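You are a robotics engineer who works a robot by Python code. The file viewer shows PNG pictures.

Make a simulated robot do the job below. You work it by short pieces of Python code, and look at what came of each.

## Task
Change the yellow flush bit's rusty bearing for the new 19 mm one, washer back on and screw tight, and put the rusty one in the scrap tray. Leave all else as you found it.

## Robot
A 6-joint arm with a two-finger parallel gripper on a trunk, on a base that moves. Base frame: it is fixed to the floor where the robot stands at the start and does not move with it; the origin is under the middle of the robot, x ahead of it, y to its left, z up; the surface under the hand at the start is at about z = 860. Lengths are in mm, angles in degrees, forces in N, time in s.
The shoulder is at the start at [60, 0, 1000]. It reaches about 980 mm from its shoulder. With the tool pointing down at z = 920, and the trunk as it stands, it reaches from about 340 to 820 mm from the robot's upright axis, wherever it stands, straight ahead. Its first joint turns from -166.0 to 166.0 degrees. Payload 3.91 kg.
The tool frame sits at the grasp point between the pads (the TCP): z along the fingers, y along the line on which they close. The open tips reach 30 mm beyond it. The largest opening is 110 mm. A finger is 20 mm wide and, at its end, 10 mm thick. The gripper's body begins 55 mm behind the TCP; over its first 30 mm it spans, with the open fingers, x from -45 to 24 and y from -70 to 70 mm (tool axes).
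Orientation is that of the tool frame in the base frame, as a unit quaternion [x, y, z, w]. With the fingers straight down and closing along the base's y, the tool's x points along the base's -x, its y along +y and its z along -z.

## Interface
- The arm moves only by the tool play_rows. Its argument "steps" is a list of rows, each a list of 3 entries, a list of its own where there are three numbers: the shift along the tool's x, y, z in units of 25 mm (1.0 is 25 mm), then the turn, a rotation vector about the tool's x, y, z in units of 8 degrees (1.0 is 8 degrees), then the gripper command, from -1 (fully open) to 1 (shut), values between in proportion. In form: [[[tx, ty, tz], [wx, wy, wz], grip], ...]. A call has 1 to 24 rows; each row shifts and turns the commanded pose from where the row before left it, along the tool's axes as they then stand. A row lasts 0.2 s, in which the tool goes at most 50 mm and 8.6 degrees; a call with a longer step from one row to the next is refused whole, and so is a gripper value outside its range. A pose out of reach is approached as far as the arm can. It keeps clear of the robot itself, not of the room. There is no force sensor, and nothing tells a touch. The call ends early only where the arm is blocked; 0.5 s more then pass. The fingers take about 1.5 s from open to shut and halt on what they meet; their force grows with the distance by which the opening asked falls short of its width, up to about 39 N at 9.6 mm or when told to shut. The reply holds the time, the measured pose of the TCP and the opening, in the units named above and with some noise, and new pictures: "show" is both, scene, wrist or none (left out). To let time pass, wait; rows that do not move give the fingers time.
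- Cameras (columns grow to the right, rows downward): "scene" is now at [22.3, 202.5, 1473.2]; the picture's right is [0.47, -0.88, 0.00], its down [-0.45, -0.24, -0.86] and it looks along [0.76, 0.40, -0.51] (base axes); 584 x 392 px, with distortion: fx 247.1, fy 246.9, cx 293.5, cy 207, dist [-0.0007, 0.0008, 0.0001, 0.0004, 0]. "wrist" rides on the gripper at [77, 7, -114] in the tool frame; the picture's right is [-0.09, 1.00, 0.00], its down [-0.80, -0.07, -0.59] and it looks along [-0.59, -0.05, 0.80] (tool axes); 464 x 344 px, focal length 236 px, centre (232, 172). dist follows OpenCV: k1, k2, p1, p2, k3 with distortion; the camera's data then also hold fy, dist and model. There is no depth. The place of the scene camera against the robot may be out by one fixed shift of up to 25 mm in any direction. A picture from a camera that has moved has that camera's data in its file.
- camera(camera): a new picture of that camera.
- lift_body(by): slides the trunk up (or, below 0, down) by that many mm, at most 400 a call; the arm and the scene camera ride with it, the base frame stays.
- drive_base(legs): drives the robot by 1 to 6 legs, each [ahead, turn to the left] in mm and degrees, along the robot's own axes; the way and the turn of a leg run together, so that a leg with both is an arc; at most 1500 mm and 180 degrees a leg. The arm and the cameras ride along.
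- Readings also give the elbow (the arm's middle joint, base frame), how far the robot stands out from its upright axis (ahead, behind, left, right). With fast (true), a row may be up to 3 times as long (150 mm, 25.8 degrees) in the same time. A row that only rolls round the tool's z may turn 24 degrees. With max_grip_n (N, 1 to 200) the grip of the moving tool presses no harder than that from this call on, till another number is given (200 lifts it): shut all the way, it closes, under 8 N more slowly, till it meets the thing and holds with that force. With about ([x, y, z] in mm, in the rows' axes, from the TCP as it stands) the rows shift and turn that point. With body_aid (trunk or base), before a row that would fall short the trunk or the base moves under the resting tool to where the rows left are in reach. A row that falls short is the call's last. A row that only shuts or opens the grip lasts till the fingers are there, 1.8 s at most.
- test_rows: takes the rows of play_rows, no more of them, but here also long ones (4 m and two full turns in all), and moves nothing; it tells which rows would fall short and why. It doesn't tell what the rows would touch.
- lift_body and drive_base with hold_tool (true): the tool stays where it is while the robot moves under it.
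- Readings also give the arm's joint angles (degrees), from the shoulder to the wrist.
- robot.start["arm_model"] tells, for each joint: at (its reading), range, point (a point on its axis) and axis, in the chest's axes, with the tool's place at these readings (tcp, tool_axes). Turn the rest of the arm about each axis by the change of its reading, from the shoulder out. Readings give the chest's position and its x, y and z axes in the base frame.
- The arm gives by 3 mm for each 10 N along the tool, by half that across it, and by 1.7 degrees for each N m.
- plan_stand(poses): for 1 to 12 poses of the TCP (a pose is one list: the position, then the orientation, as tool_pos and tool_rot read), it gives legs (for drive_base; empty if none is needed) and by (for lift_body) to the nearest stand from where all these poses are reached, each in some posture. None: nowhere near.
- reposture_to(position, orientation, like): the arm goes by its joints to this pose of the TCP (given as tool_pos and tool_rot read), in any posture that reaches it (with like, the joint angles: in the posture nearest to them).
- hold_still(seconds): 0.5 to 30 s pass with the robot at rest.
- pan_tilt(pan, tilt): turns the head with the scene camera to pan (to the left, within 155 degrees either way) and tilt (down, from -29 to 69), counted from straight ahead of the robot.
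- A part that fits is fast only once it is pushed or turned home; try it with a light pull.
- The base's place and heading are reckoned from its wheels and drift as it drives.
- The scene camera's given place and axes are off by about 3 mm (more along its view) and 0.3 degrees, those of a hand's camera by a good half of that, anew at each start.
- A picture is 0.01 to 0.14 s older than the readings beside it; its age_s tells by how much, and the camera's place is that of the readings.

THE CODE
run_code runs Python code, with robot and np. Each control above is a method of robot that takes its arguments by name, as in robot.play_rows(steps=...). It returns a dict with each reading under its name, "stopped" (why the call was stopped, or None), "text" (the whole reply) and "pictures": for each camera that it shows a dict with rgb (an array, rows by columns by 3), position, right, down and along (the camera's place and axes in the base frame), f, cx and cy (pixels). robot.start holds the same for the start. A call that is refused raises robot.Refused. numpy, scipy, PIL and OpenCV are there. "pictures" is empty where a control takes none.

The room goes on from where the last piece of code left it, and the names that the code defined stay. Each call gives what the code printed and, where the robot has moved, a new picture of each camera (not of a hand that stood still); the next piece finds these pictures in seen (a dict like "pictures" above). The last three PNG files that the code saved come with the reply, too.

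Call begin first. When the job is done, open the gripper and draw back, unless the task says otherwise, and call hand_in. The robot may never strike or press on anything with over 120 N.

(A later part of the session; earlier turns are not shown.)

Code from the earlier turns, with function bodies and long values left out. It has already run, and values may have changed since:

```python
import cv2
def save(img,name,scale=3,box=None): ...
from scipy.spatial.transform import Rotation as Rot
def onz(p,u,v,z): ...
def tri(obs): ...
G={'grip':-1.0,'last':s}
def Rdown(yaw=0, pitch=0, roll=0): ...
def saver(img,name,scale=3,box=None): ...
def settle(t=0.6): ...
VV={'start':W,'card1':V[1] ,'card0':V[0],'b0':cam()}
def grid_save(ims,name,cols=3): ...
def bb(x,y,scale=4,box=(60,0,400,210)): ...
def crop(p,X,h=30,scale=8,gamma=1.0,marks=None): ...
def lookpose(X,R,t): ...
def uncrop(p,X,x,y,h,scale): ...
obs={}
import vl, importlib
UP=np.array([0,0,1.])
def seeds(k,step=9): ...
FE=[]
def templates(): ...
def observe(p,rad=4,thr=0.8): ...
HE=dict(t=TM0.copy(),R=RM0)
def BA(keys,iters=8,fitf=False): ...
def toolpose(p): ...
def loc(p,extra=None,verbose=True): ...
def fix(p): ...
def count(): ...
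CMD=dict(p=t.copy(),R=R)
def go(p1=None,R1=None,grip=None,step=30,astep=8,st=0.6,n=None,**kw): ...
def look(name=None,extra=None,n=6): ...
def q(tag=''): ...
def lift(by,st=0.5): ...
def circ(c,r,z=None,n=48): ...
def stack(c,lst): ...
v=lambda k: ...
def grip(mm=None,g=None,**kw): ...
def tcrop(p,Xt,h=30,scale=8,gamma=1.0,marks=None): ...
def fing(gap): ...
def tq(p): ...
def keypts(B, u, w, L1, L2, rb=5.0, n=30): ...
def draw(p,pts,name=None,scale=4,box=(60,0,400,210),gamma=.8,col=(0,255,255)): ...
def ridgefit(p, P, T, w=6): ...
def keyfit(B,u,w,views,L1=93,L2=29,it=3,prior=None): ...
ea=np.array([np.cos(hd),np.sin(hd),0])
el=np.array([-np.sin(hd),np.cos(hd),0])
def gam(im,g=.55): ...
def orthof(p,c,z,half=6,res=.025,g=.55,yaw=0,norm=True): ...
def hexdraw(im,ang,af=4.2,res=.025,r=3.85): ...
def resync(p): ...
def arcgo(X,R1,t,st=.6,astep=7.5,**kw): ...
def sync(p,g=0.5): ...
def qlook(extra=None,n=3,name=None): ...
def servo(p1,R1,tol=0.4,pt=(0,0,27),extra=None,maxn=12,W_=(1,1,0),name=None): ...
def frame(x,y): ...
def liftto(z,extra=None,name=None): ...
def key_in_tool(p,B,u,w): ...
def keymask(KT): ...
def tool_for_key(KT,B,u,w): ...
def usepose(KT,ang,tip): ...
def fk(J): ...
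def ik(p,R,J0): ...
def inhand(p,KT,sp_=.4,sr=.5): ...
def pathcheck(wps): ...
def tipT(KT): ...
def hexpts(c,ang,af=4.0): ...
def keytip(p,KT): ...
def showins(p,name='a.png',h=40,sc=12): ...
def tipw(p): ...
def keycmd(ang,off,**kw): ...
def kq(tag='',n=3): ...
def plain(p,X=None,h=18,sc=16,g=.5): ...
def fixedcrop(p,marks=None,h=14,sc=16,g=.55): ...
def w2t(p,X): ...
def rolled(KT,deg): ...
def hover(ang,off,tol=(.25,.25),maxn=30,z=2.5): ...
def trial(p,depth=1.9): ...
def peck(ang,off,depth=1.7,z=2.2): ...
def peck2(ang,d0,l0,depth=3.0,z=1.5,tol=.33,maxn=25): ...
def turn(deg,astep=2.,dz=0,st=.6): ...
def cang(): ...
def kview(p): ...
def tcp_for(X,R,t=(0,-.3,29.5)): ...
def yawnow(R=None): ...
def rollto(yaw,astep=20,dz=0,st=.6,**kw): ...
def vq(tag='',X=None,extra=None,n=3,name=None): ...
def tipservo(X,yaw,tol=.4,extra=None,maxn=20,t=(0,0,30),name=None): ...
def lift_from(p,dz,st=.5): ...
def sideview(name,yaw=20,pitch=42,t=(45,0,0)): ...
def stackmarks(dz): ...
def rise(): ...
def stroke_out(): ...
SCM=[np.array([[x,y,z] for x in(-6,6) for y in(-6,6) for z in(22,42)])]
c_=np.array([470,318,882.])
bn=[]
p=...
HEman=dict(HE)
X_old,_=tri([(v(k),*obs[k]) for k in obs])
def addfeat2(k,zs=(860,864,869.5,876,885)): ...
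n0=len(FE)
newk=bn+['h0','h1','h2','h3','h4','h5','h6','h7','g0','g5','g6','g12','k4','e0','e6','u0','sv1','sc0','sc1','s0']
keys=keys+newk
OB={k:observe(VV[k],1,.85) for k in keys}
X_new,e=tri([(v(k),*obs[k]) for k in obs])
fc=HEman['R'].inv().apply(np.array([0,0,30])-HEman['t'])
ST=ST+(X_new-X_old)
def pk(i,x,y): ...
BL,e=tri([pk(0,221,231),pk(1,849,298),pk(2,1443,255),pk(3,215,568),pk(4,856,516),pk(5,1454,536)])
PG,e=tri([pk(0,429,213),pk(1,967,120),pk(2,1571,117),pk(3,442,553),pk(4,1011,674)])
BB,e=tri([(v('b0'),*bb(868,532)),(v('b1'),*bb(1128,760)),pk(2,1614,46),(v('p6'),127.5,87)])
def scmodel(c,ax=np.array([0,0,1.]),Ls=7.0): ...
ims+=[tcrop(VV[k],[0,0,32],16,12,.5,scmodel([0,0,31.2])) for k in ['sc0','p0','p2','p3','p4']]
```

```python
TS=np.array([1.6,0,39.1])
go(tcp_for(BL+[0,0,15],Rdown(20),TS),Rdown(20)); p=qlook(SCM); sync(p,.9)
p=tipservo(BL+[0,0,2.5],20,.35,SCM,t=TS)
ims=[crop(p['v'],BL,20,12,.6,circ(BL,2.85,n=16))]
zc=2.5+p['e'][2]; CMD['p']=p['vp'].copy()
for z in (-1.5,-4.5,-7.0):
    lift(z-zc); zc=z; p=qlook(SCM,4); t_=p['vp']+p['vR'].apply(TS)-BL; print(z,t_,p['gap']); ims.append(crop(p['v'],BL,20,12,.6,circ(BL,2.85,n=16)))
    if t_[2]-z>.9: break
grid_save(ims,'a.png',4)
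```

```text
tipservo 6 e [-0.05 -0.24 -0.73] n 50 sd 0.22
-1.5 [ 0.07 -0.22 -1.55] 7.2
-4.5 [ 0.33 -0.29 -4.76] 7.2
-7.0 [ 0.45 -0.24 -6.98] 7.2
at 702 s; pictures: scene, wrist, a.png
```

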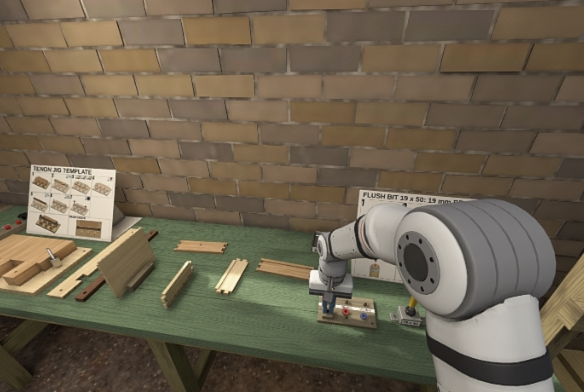

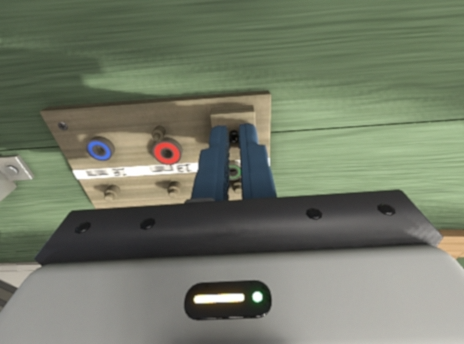

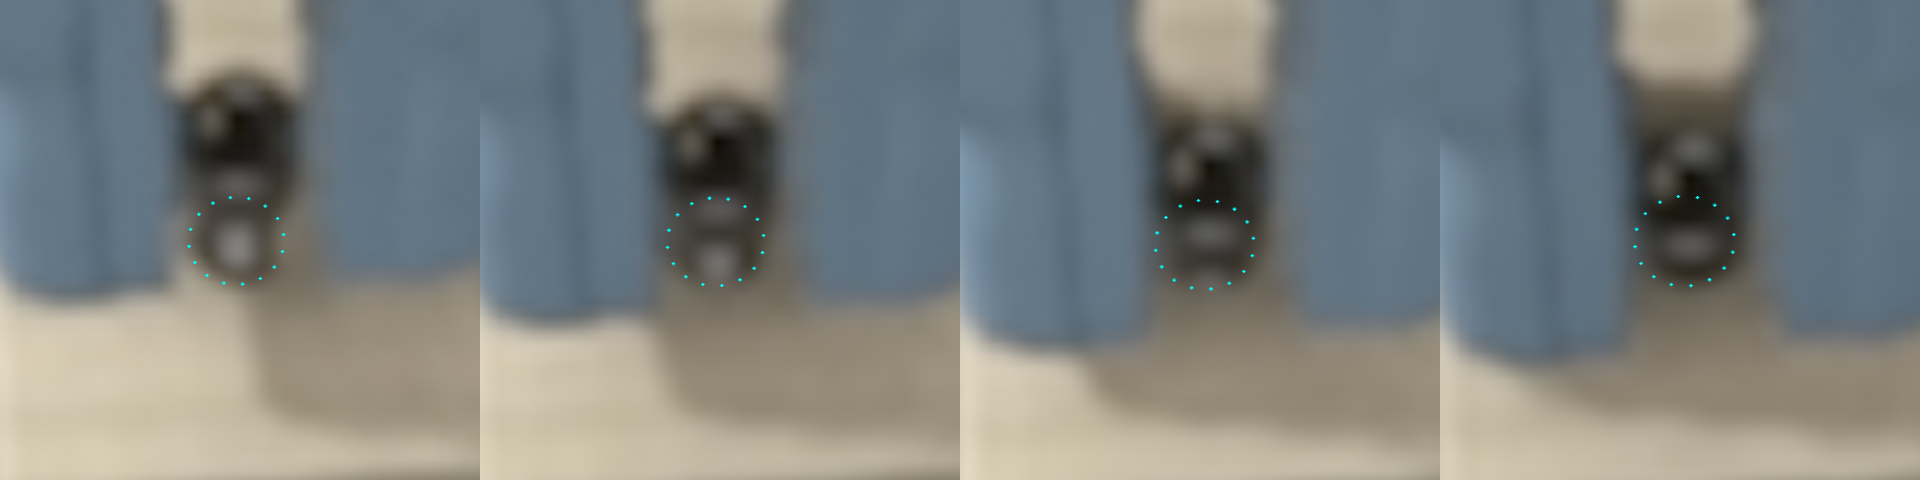

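```python
lift(-0.9); p=qlook(SCM); print(p['vp']+p['vR'].apply(TS)-BL)
print(grip(18)); lift(20); p=qlook(n=6,name='sp0')
i0=crop(p['v'],BL,20,12,.6,stack(BL,[(3.8,BL[2]),(3.8,BL[2]+4.7)])[::2])
go(CMD['p']+[0,0,130]); go(lookpose(ST,Rdown(20),[50,0,60]),Rdown(20)); grip(60); p=qlook(); sync(p,.9)
arcgo(ST,Rdown(20),[58,3,-35]); p=look('w0',n=8)
arcgo(ST,Rdown(20),[50,0,0]); p=sideview('w1'); p=sideview('w2',-40,30)
arcgo(ST,Rdown(20),[30,0,60]); G['yaw']=20
wm=stack(ST,[(6.9,980.1),(2.2,980.1),(6.9,977.6),(9.3,977.6)])
grid_save([i0]+[crop(v(k),ST-[0,0,6],h,240//h,.6,wm) for k,h in [('w0',40),('w1',24),('w2',24)]],'a.png',4)
```

```text
[ 0.6  -0.11 -7.63]
18.0
w0 vis [618.06 145.63 948.47] vis-cmd [-3.43 -0.49 -1.64] [ 0.06 -0.05 -0.06] read-vis [-0.96  0.27  1.13] n 78 sd 0.16 gap 60.4
w1 vis [ 596.32  139.79 1014.24] vis-cmd [-1.06 -0.75 -0.98] [-0.41  1.79  0.28] read-vis [-1.02  0.51  0.56] n 85 sd 0.25 gap 60.4
w2 vis [ 594.44  103.91 1004.91] vis-cmd [-1.38 -0.15 -2.7 ] [-0.73  1.89  0.17] read-vis [ 0.26  0.99 -0.61] n 90 sd 0.19 gap 60.4
at 724 s; pictures: scene, wrist, a.png
```

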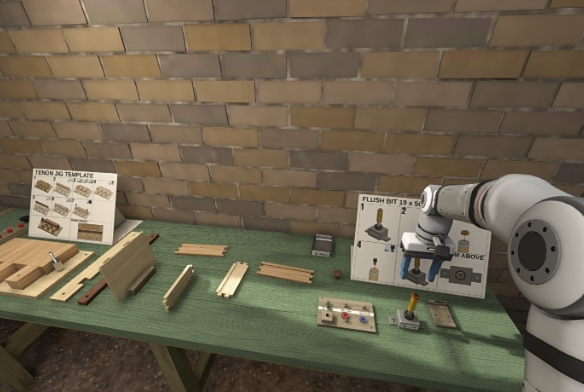

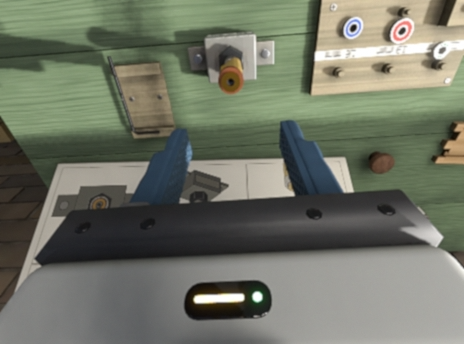

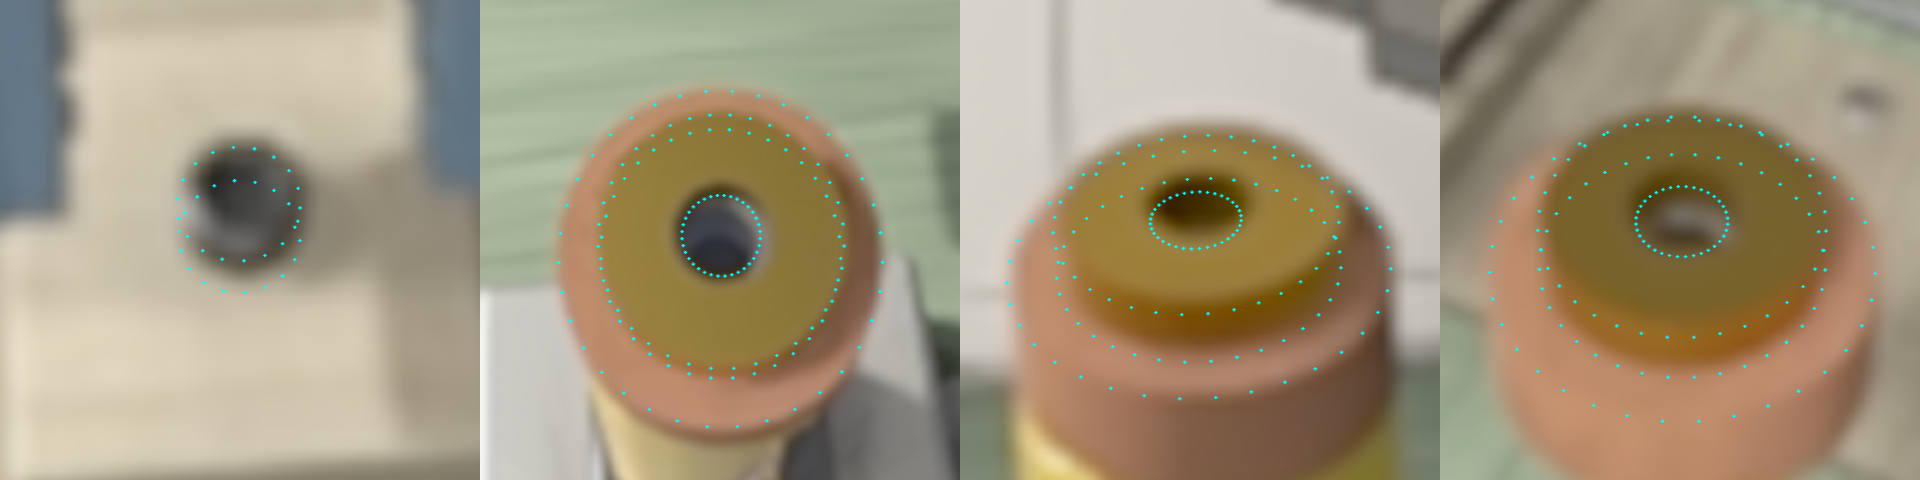

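```python
def ck(k,X,x,y,h,sc): return (v(k),*uncrop(v(k),X,x,y,h,sc))
c_=ST-[0,0,6]
WT,e=tri([ck('w0',c_,721,231,40,6),ck('w1',c_,1199,203,24,10),ck('w2',c_,1683,207,24,10)]);print(WT,e,WT-ST)
wm=stack(WT,[(6.8,WT[2]),(2.55,WT[2]),(6.8,WT[2]-2.5),(9.3,WT[2]-2.5),(9.3,WT[2]-9.5)])
grid_save([crop(v(k),ST-[0,0,8],h,300//h,.6,wm) for k,h in [('w0',50),('w1',30),('w2',30)]],'a.png',3)
p=look('x'); resync(p); go(lookpose(ST,Rdown(20),[20,0,60]),Rdown(20)); p=look('x'); sync(p,.5); print(G['last']['chest position'])
```

```text
[565.96 129.   980.95] [[-0.3, 0.0], [0.3, -0.1], [0.0, 0.1]] [ 0.   -0.11 -4.16]
x vis [ 594.58  139.18 1042.1 ] vis-cmd [ 0.43 -0.19 -3.01] [-0.43  1.93  0.05] read-vis [-0.08 -0.88  0.7 ] n 168 sd 0.2 gap 60.4
x vis [ 584.01  136.39 1044.95] vis-cmd [-0.75  0.44 -0.16] [-0.18 -0.15  0.02] read-vis [-0.11  0.01  0.75] n 189 sd 0.19 gap 60.4
[0.5, 0.1, 1035.3]
at 726 s; pictures: scene, wrist, a.png
```

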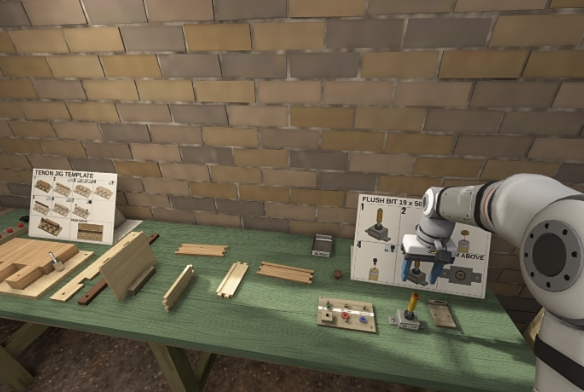

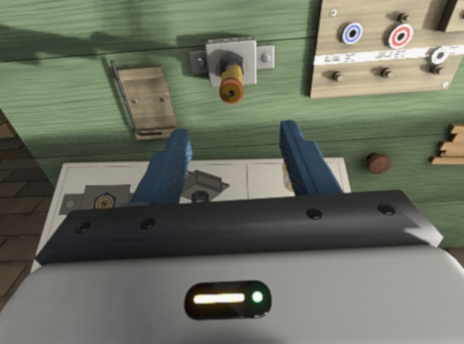

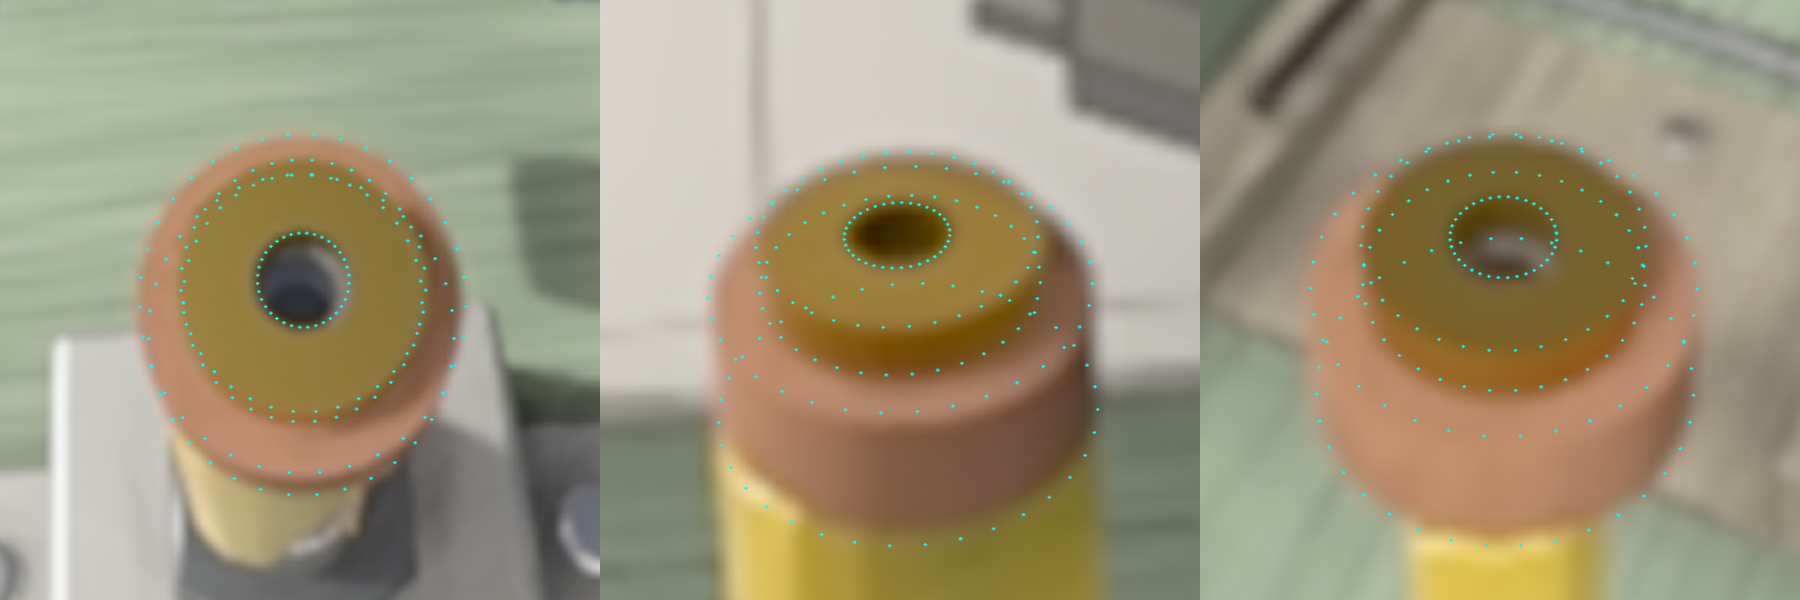

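```python
FT=29.5; AX=np.array([565.96,129.05]); 
def ax(z): return np.r_[AX,z]
R=Rdown(20); grip(21)
go(ax(990+FT),R)
p=tipservo(ax(984),20,.35,t=(0,0,FT))
lift_from(p,978.5-984-p['e'][2]); p=qlook(n=4,name='wa0'); print(p['vp']-ax(FT))
print(grip(0,max_grip_n=15)); p=qlook(n=4,name='wa1'); print(p['vp']-ax(FT))
WA=w2t(p,ax(978.0)); print(WA)
lift(12); p=qlook(n=8,name='wa2'); print(p['gap'])
def wmodel(WA): return np.vstack([circ(WA,6.8,WA[2]-3,24),circ(WA,2.55,WA[2]-3,12),circ(WA,6.8,WA[2],24)[[0,1,2,3,21,22,23]]])
grid_save([tcrop(VV[k],[0,0,30],24,12,.6,wmodel(WA)) for k in('wa0','wa1','wa2')],'a.png',3)
```

```text
tipservo 16 e [-0.15 -0.01 -0.02] n 165 sd 0.17
[  0.07   0.   978.69]
13.0
[  0.08  -0.32 978.27]
[-0.16  0.32 29.77]
12.9
at 749 s; pictures: scene, wrist, a.png
```

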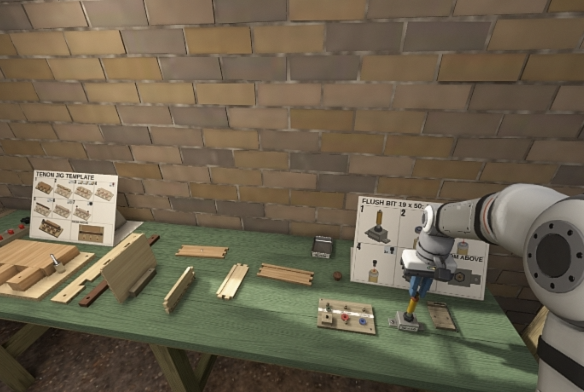

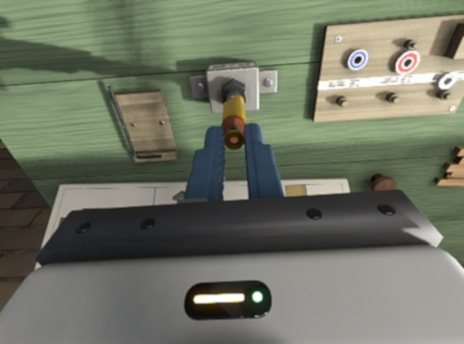

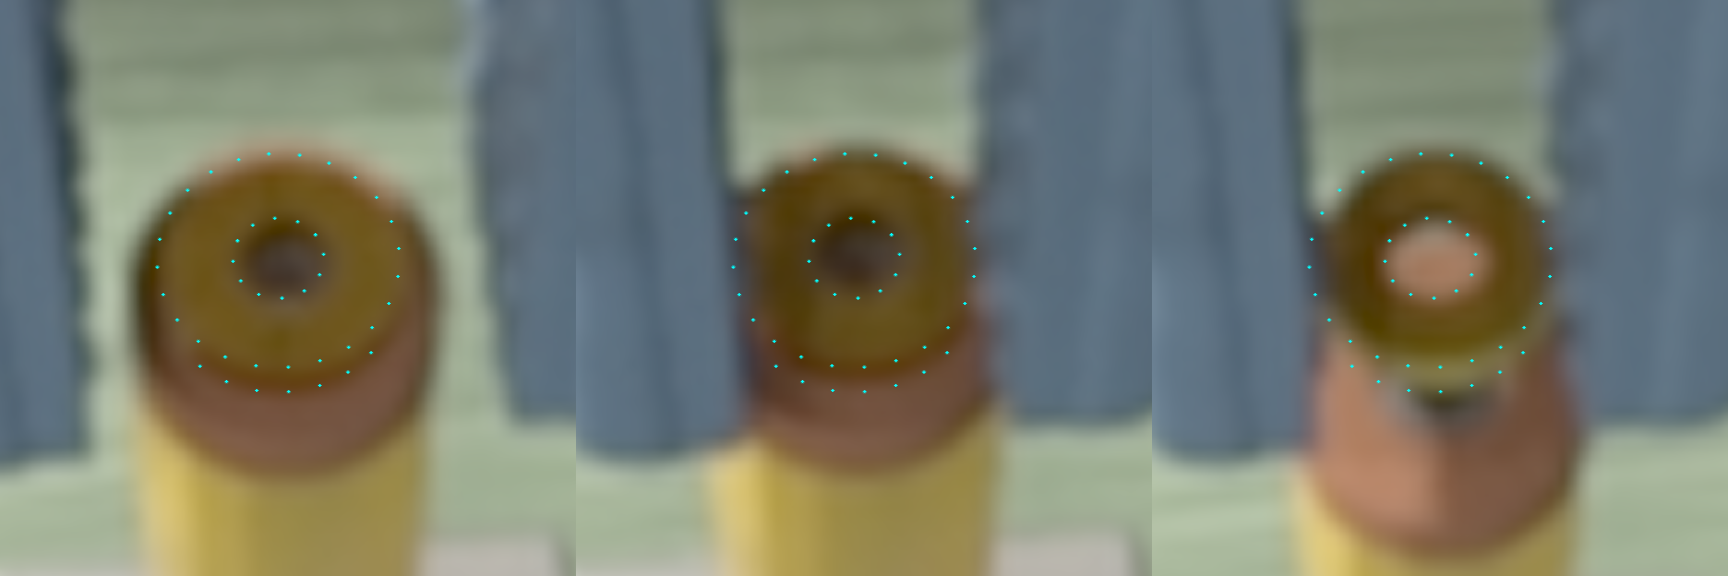

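```python
WP=np.array([590,250,860.2]); WA=np.array([-.16,0,29.8]); WM=[np.array([[x,y,z] for x in(-11,11) for y in(-11,11) for z in(22,33)])]
lift(20); go(np.r_[WP[:2],1035],R); lift(-50); go(WP+[0,0,50],R); p=qlook(WM); sync(p,.9)
p=tipservo(WP+[0,0,5],20,1.0,WM,t=WA); zc=5+p['e'][2]; CMD['p']=p['vp'].copy()
for z in (0.8,-.4,-1.2):
    lift(z-zc); zc=z; p=qlook(WM,3); t_=p['vp']+p['vR'].apply(WA)-WP; print(z,t_,p['gap'],p['nobs'])
    if t_[2]-z>.5: break
WP=p['vp']+p['vR'].apply(WA); print(WP); lift(.6)
print(grip(22)); lift(25); p=qlook(n=6,name='wp0')
save(crop(p['v'],WP,24,12,.7,np.vstack([circ(WP,6.8,WP[2]+3,24),circ(WP,2.55,WP[2]+3,12)])),'a.png',1)
```

```text
tipservo 1 e [-0.23 -0.33  0.79] n 41 sd 0.15
0.8 [ 0.05 -0.34  0.57] 12.9 38
-0.4 [ 0.26 -0.31 -0.04] 12.9 38
-1.2 [ 0.29 -0.32 -0.02] 12.9 38
[590.29 249.68 860.18]
21.8
at 764 s; pictures: scene, wrist, a.png
```

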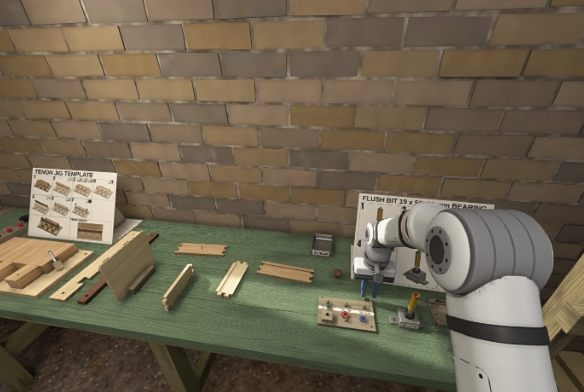

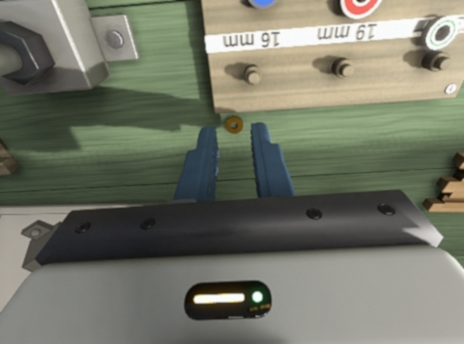

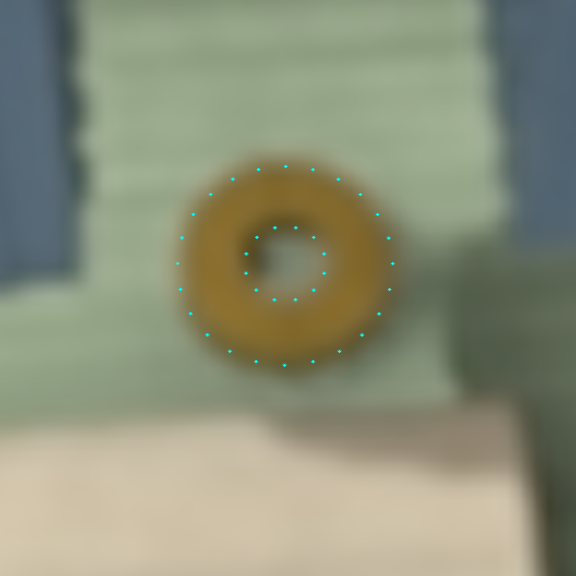

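```python
go(CMD['p']+[0,0,110]); grip(70)
go([600,380,1030],Rdown(25,20)); p=look('tr0')
saver(p['rgb'],'a.png',4,(60,0,400,210))
go([640,410,990],Rdown(30,25)); p=look('tr1')
saver(p['rgb'],'b.png',4,(60,0,400,210))
```

```text
tr0 vis [ 601.46  378.22 1031.77] vis-cmd [ 1.46 -1.78  1.77] [ 0.04 -0.12  0.12] read-vis [ 0.64 -0.02 -0.37] n 34 sd 0.27 gap 70.5
Traceback (most recent call last):
  File "code73", line 5, in <module>
    go([640,410,990],Rdown(30,25)); p=look('tr1')
                                      ~~~~^^^^^^^
  File "code19", line 31, in look
    p=shot(name,n); t,R=loc(p,extra); p['cmd']=(CMD['p'].copy(),CMD['R']); p['vp'],p['vR']=t,R
                        ~~~^^^^^^^^^
  File "code19", line 7, in loc
    idx,uv,L=observe(p,rad,0.83); ok=np.array([FE[i].get('n',9)>=3 for i in idx],bool); idx,uv,L=idx[ok],uv[ok],L[ok]
             ~~~~~~~^^^^^^^^^^^^
  File "code17", line 55, in observe
    sh,c,L,_=vl.match(p['g'],U,np.array([FE[i]['T'] for i in idx]),rad)
             ~~~~~~~~^^^^^^^^^^^^^^^^^^^^^^^^^^^^^^^^^^^^^^^^^^^^^^^^^^
cv2.error: OpenCV(4.12.0) /io/opencv/modules/imgproc/src/imgwarp.cpp:1703: error: (-215:Assertion failed) !_map1.empty() in function 'remap'
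at 771 s; pictures: scene, wrist, a.png
```

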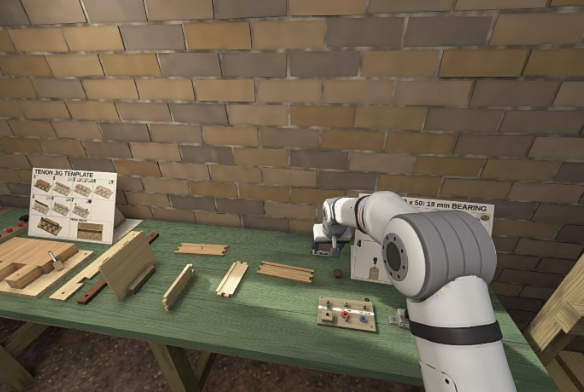

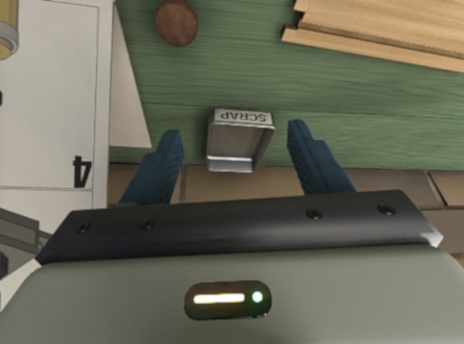

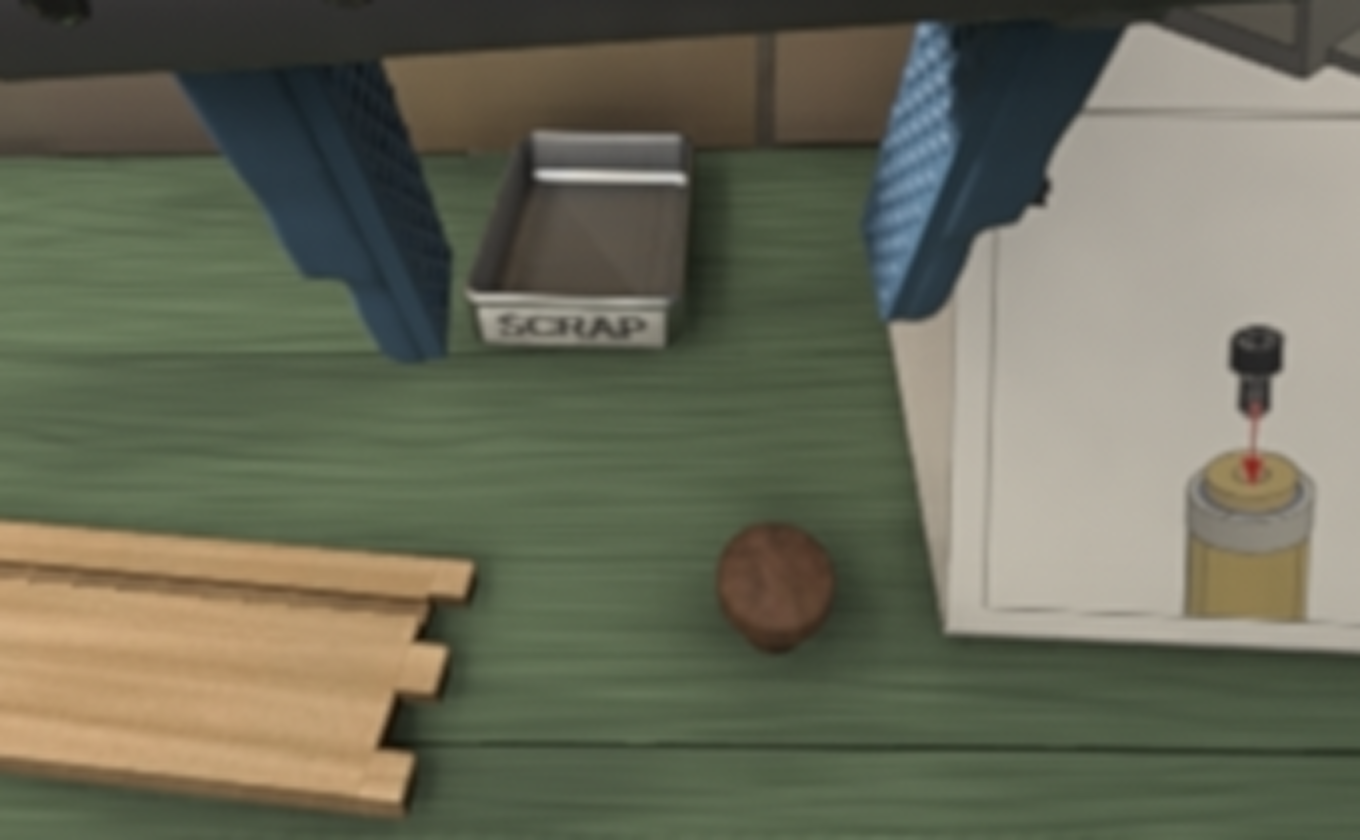

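```python
_observe=observe
def observe(p,rad=4,thr=.8):
    try: return _observe(p,rad,thr)
    except cv2.error: return np.zeros(0,int),np.zeros((0,2)),np.zeros((0,2,2))
p=look('tr1'); saver(p['rgb'],'b.png',4,(60,0,400,210))
TR={}
for n,a0,a1 in [('fl',(468,292),(274,127)),('fr',(682,298),(208,121)),('bl',(531,132),(252,171)),('br',(689,137),(209,169))]:
    TR[n],e=tri([(v('tr0'),*bb(*a0)),(v('tr1'),*a1)]); print(n,TR[n],e, onz(v('tr0'),*bb(*a0),885))
print(tri([(v('tr0'),*bb(468,292)),(v('b1'),*bb(322,92))]),tri([(v('tr0'),*bb(682,298)),(v('b1'),*bb(510,88))]))
print('wall',onz(v('tr0'),*bb(300,155),860),onz(v('tr0'),*bb(800,148),860))
```

```text
tr1 vis [641.64 409.93 988.93] vis-cmd [ 1.64 -0.07 -1.07] [-0.02 -0.09 -0.15] read-vis [-0.54  0.67 -0.33] n 0 sd 0.6 gap 70.5
fl [733.72 518.24 858.87] [[0.2, -0.2], [-0.2, 0.2]] [709.76 499.35 885.  ]
fr [771.72 439.97 845.17] [[-0.5, -0.3], [0.6, 0.5]] [731.3 425.3 885. ]
bl [840.64 544.64 865.53] [[0.1, -0.0], [-0.1, 0.0]] [813.72 527.99 885.  ]
br [845.32 465.72 875.31] [[1.3, 0.0], [-1.5, -0.1]] [831.71 458.19 885.  ]
(array([708.22, 497.5 , 887.  ]), [[-0.4, 0.1], [0.4, -0.1]]) (array([729.36, 426.45, 885.73]), [[1.2, -0.3], [-1.2, 0.3]])
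wall [794.4  648.52 860.  ] [875.6  417.19 860.  ]
at 771 s; pictures: b.png
```

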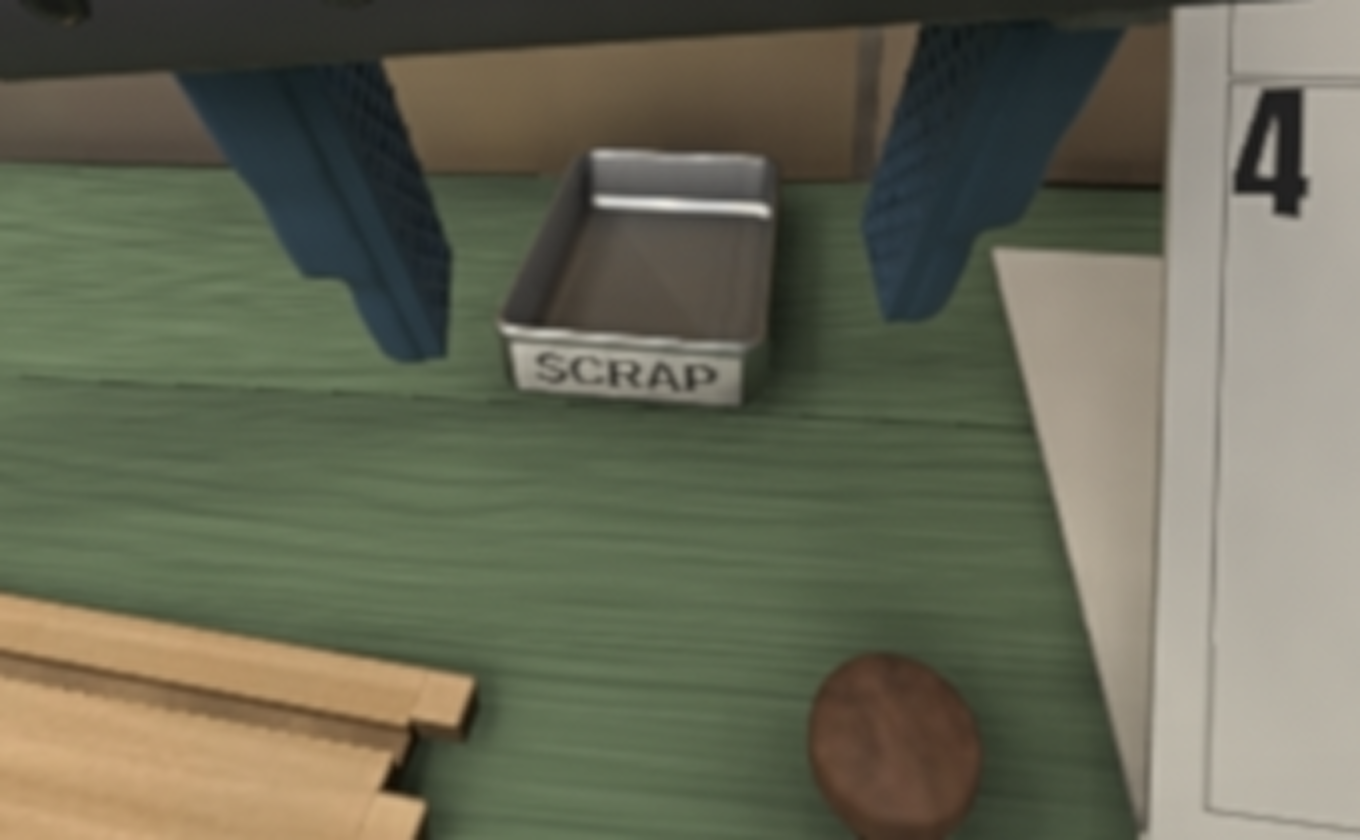

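```python
go([560,330,1060],Rdown(20,5)); go(ax(1070),Rdown(20)); G['yaw']=20; grip(30); rollto(-70)
p=qlook(); sync(p,.9); go(ax(995+FT),Rdown(-70))
p=tipservo(ax(981),-70,.35,t=(0,0,FT))
lift_from(p,972.8-981-p['e'][2]); p=qlook(n=4,name='rb0'); print(p['vp']-ax(FT))
print(grip(0,max_grip_n=30)); p=qlook(n=4,name='rb1'); print(p['vp']-ax(FT))
RB=w2t(p,ax(972.0)); print(RB)
for i in range(3):
    lift(1.5); p=qlook(n=3); print(p['vp']-ax(FT),p['gap'])
VV['rb2']=p
grid_save([tcrop(VV[k],[0,0,30],24,12,.6) for k in('rb0','rb1','rb2')],'a.png',3)
```

```text
tipservo 9 e [-0.23  0.02 -0.25] n 102 sd 0.22
[ -0.06  -0.06 972.52]
17.9
[ -0.03   0.52 973.23]
[-0.28 -0.16 30.73]
[  0.13   0.51 973.98] 17.9
[  0.42   0.66 976.02] 17.9
[  0.2    0.63 976.93] 17.9
at 797 s; pictures: scene, wrist, a.png
```

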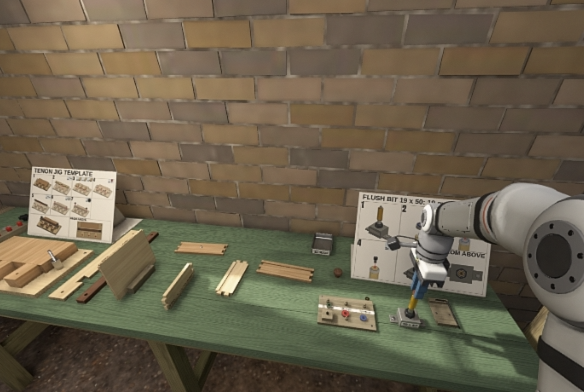

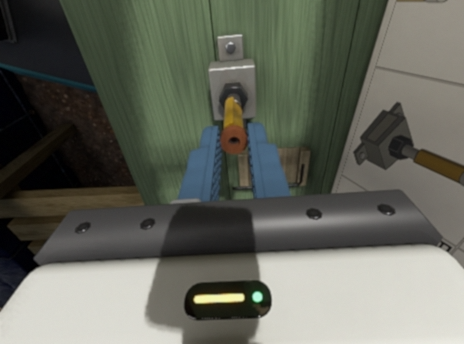

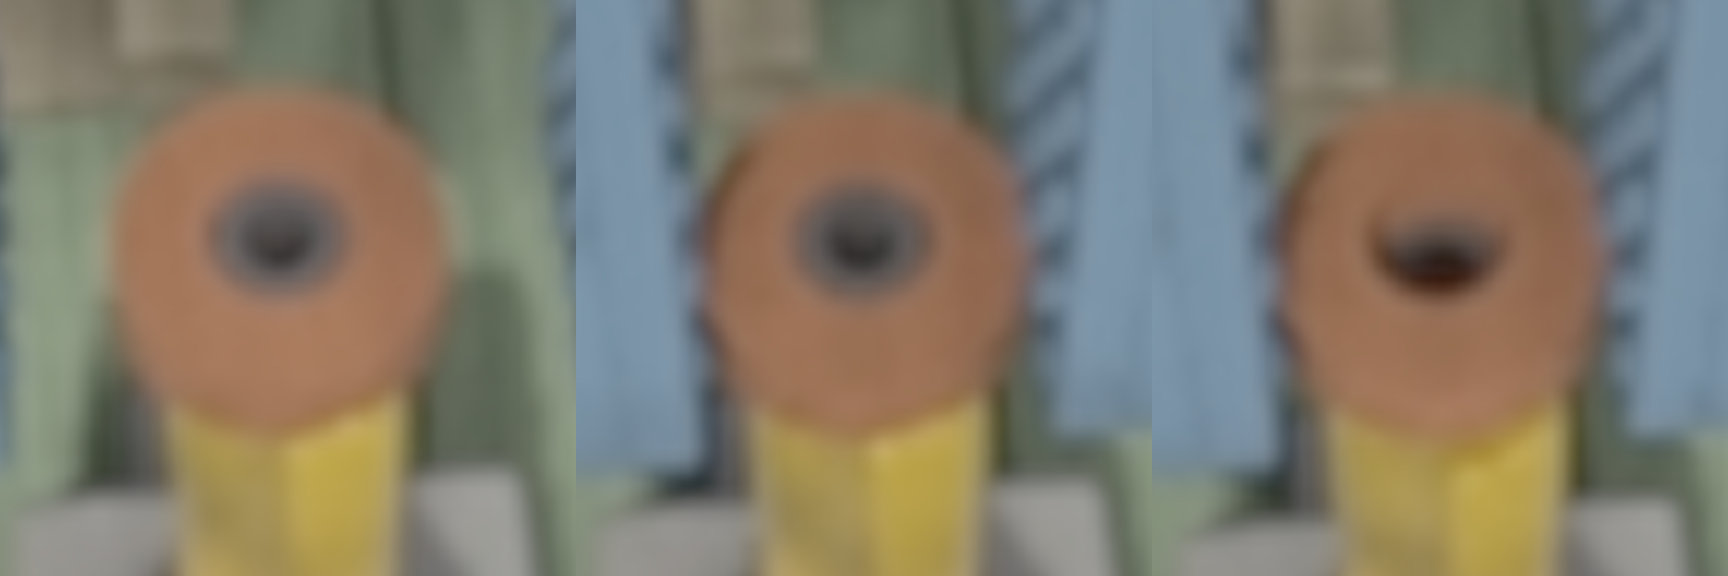

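```python
BM=[np.array([[x,y,z] for x in(-14,14) for y in(-14,14) for z in(20,34)])]
lift(4); lift(25); p=qlook(BM,6,'rb3'); CMD['p']=p['vp'].copy(); print(p['gap'])
rollto(20,15)
arcgo(ST,Rdown(20),[55,3,10]); arcgo(ST,Rdown(20),[58,3,-35]); p=look('st0',BM,8)
arcgo(ST,Rdown(20),[50,0,0]); arcgo(ST,Rdown(-40,30),[45,0,-5]); p=look('st1',BM,8)
arcgo(ST,Rdown(20),[50,0,0]); arcgo(ST,Rdown(65,30),[45,0,-5]); p=look('st2',BM,8)
arcgo(ST,Rdown(20),[45,0,20]); arcgo(ST,Rdown(20),[30,0,70]); G['yaw']=20
sm=stack(ax(0),[(3.9,978),(2.1,978),(3.9,972),(9.4,972)])
grid_save([crop(v(k),ax(975),h,300//h,.6,sm) for k,h in [('st0',40),('st1',20),('st2',20)]][0:3] if 0 else [crop(v(k),ax(975),h,sc,.6,sm) for k,h,sc in [('st0',30,10),('st1',20,15),('st2',20,15)]],'a.png',3)
TP=np.array([763,474.5,863.]); Rtr=Rdown(22,28); Ptr=TP+[0,0,6]-Rtr.apply(RB)
J,e=ik(Ptr,Rtr,np.array(G['last']['joint angles'])); print(Ptr,J,e,G['last']['chest position'])
J,e=ik(Ptr+[0,0,50],Rtr,J); print(J,e)
```

```text
17.9
st0 vis [620.66 147.56 950.75] vis-cmd [-0.83  1.44  0.64] [-0.18 -0.22 -0.11] read-vis [-0.16 -0.86  0.85] n 77 sd 0.16 gap 17.9
st1 vis [ 597.69  102.11 1003.65] vis-cmd [-0.04 -0.34  0.37] [-0.02 -0.15  0.13] read-vis [ 0.71  0.79 -0.75] n 88 sd 0.19 gap 17.9
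st2 vis [ 582.76  168.58 1003.22] vis-cmd [-0.72  1.88 -0.06] [-0.09 -0.16  0.09] read-vis [-0.16 -0.18 -0.52] n 157 sd 0.16 gap 17.9
[749.33 469.15 896.  ] [-35.82  66.89   0.    45.01  -9.8   41.21  19.66] 8.526512829121202e-13 [-0.0, -0.0, 1057.5]
[-35.82  63.78   0.    43.45  -8.99  45.81  18.55] 1.1368683772161603e-13
at 819 s; pictures: scene, wrist, a.png
```

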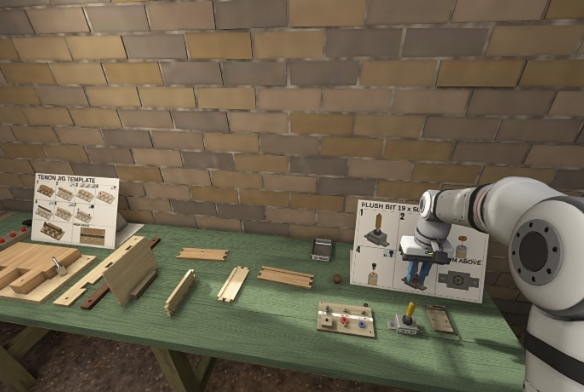

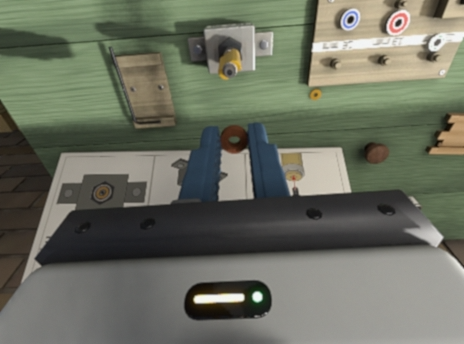

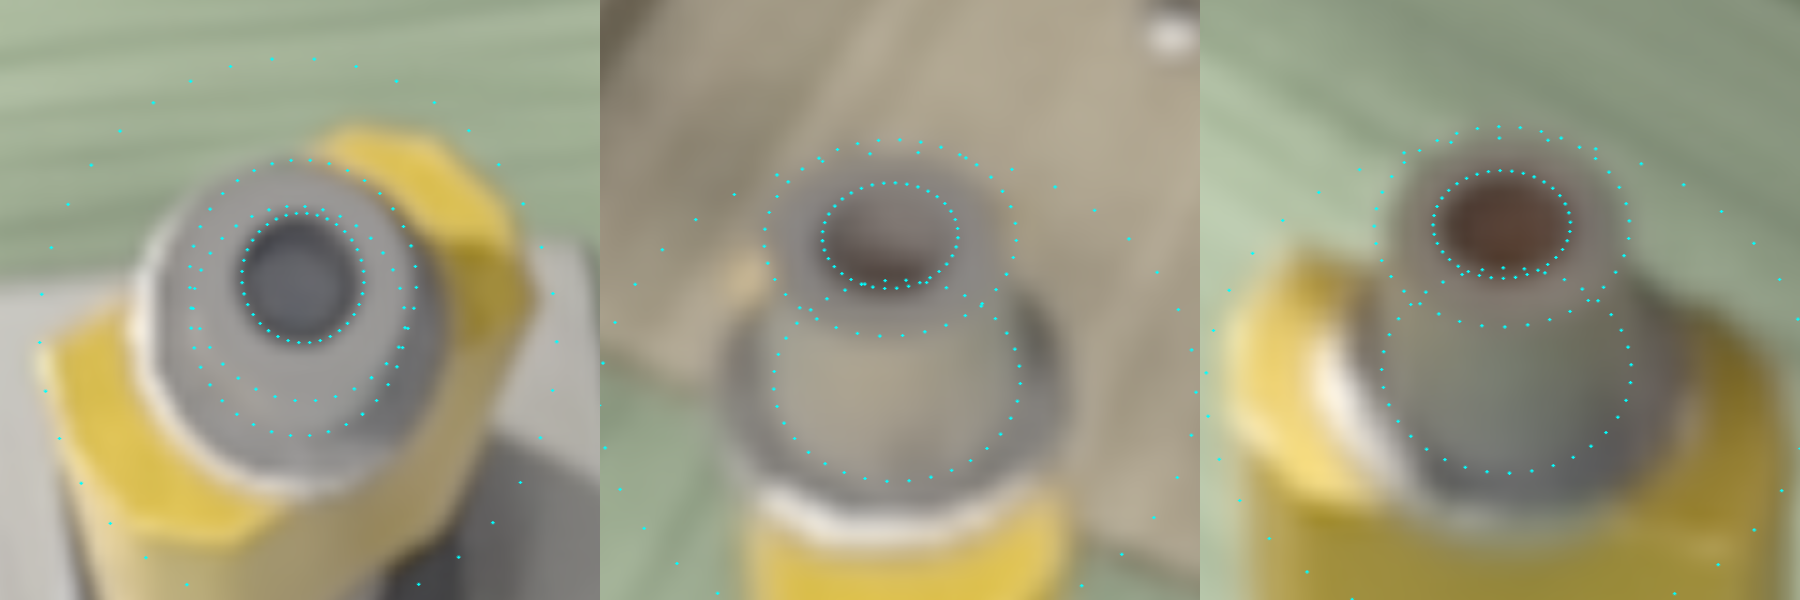

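```python
go([550,330,1060],Rdown(20,5)); go([640,420,1010],Rtr); go(Ptr+[0,0,50],Rtr)
p=look('tr2',BM); sync(p,.8)
draw(p['v'],[TP],'a.png');
print(w2t(p,TP))
```

```text
tr2 vis [747.79 471.48 947.21] vis-cmd [-1.55  2.33  1.21] [-0.25 -0.15  0.1 ] read-vis [-0.39 -0.38  0.09] n 0 sd 0.6 gap 17.9
[26.16 -2.5  81.5 ]
at 826 s; pictures: scene, wrist, a.png
```

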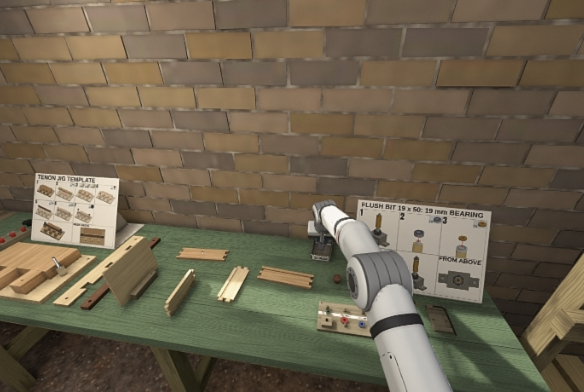

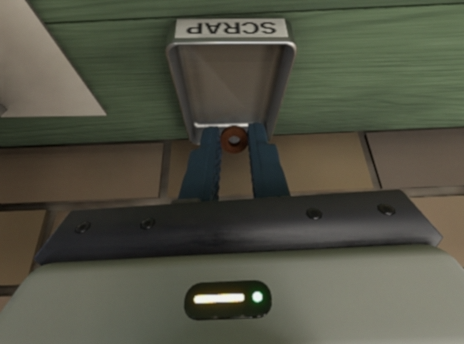

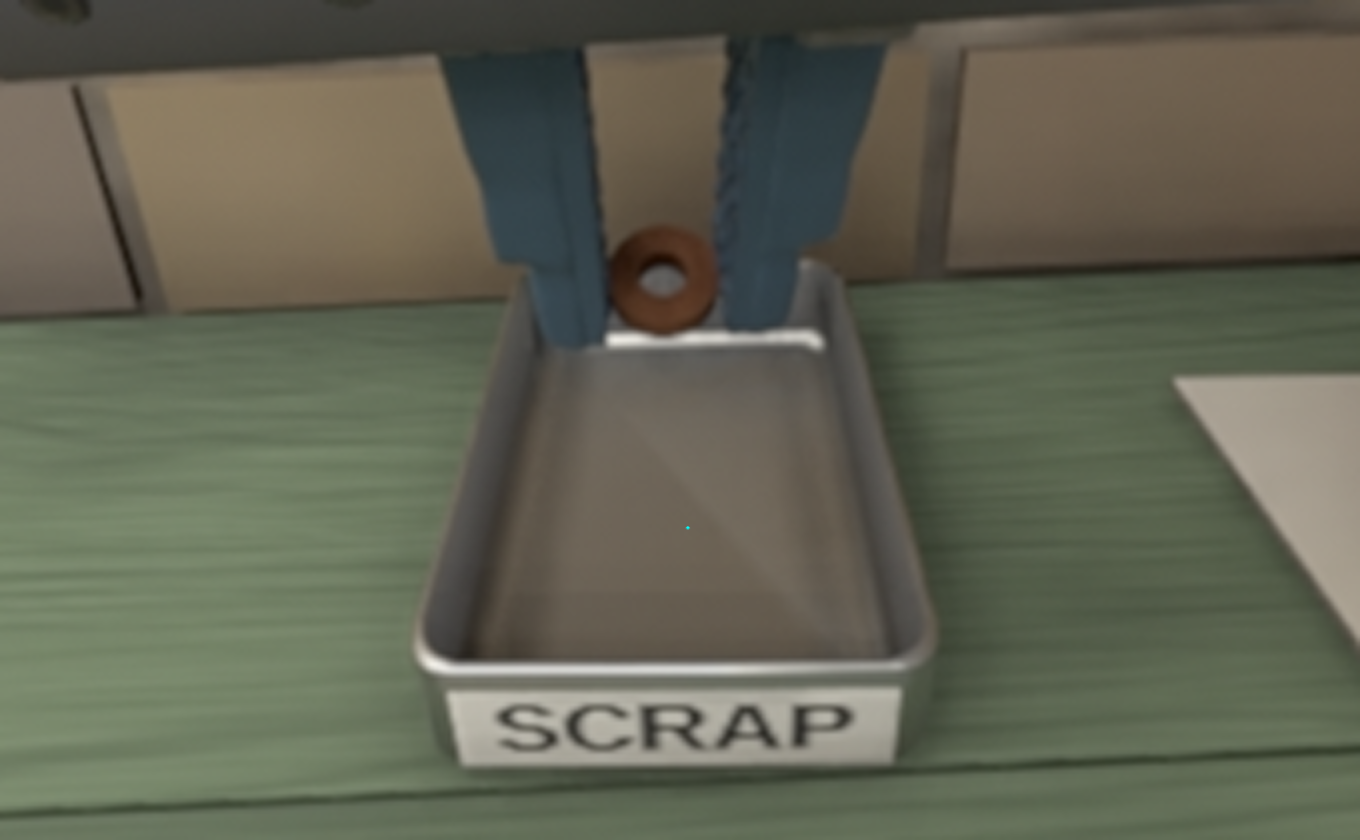

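```python
lift(-46); p=look('tr3',BM); z=(p['vp']+p['vR'].apply(RB))[2]; print(z)
lift(868.3-z); print(grip(25)); settle(.5)
go(CMD['p']+[0,0,45]); p=look('tr4'); draw(p['v'],[TP],'a.png');
```

```text
tr3 vis [747.08 471.56 901.6 ] vis-cmd [-1.02  0.55  0.63] [-0.11 -0.15  0.04] read-vis [ 0.32 -0.56  0.5 ] n 0 sd 0.6 gap 17.9
874.6266449425627
24.8
tr4 vis [748.24 470.81 942.18] vis-cmd [ 0.14 -0.2   2.54] [-0.13 -0.09  0.07] read-vis [0.46 0.19 0.52] n 0 sd 0.6 gap 24.8
at 832 s; pictures: scene, wrist, a.png
```

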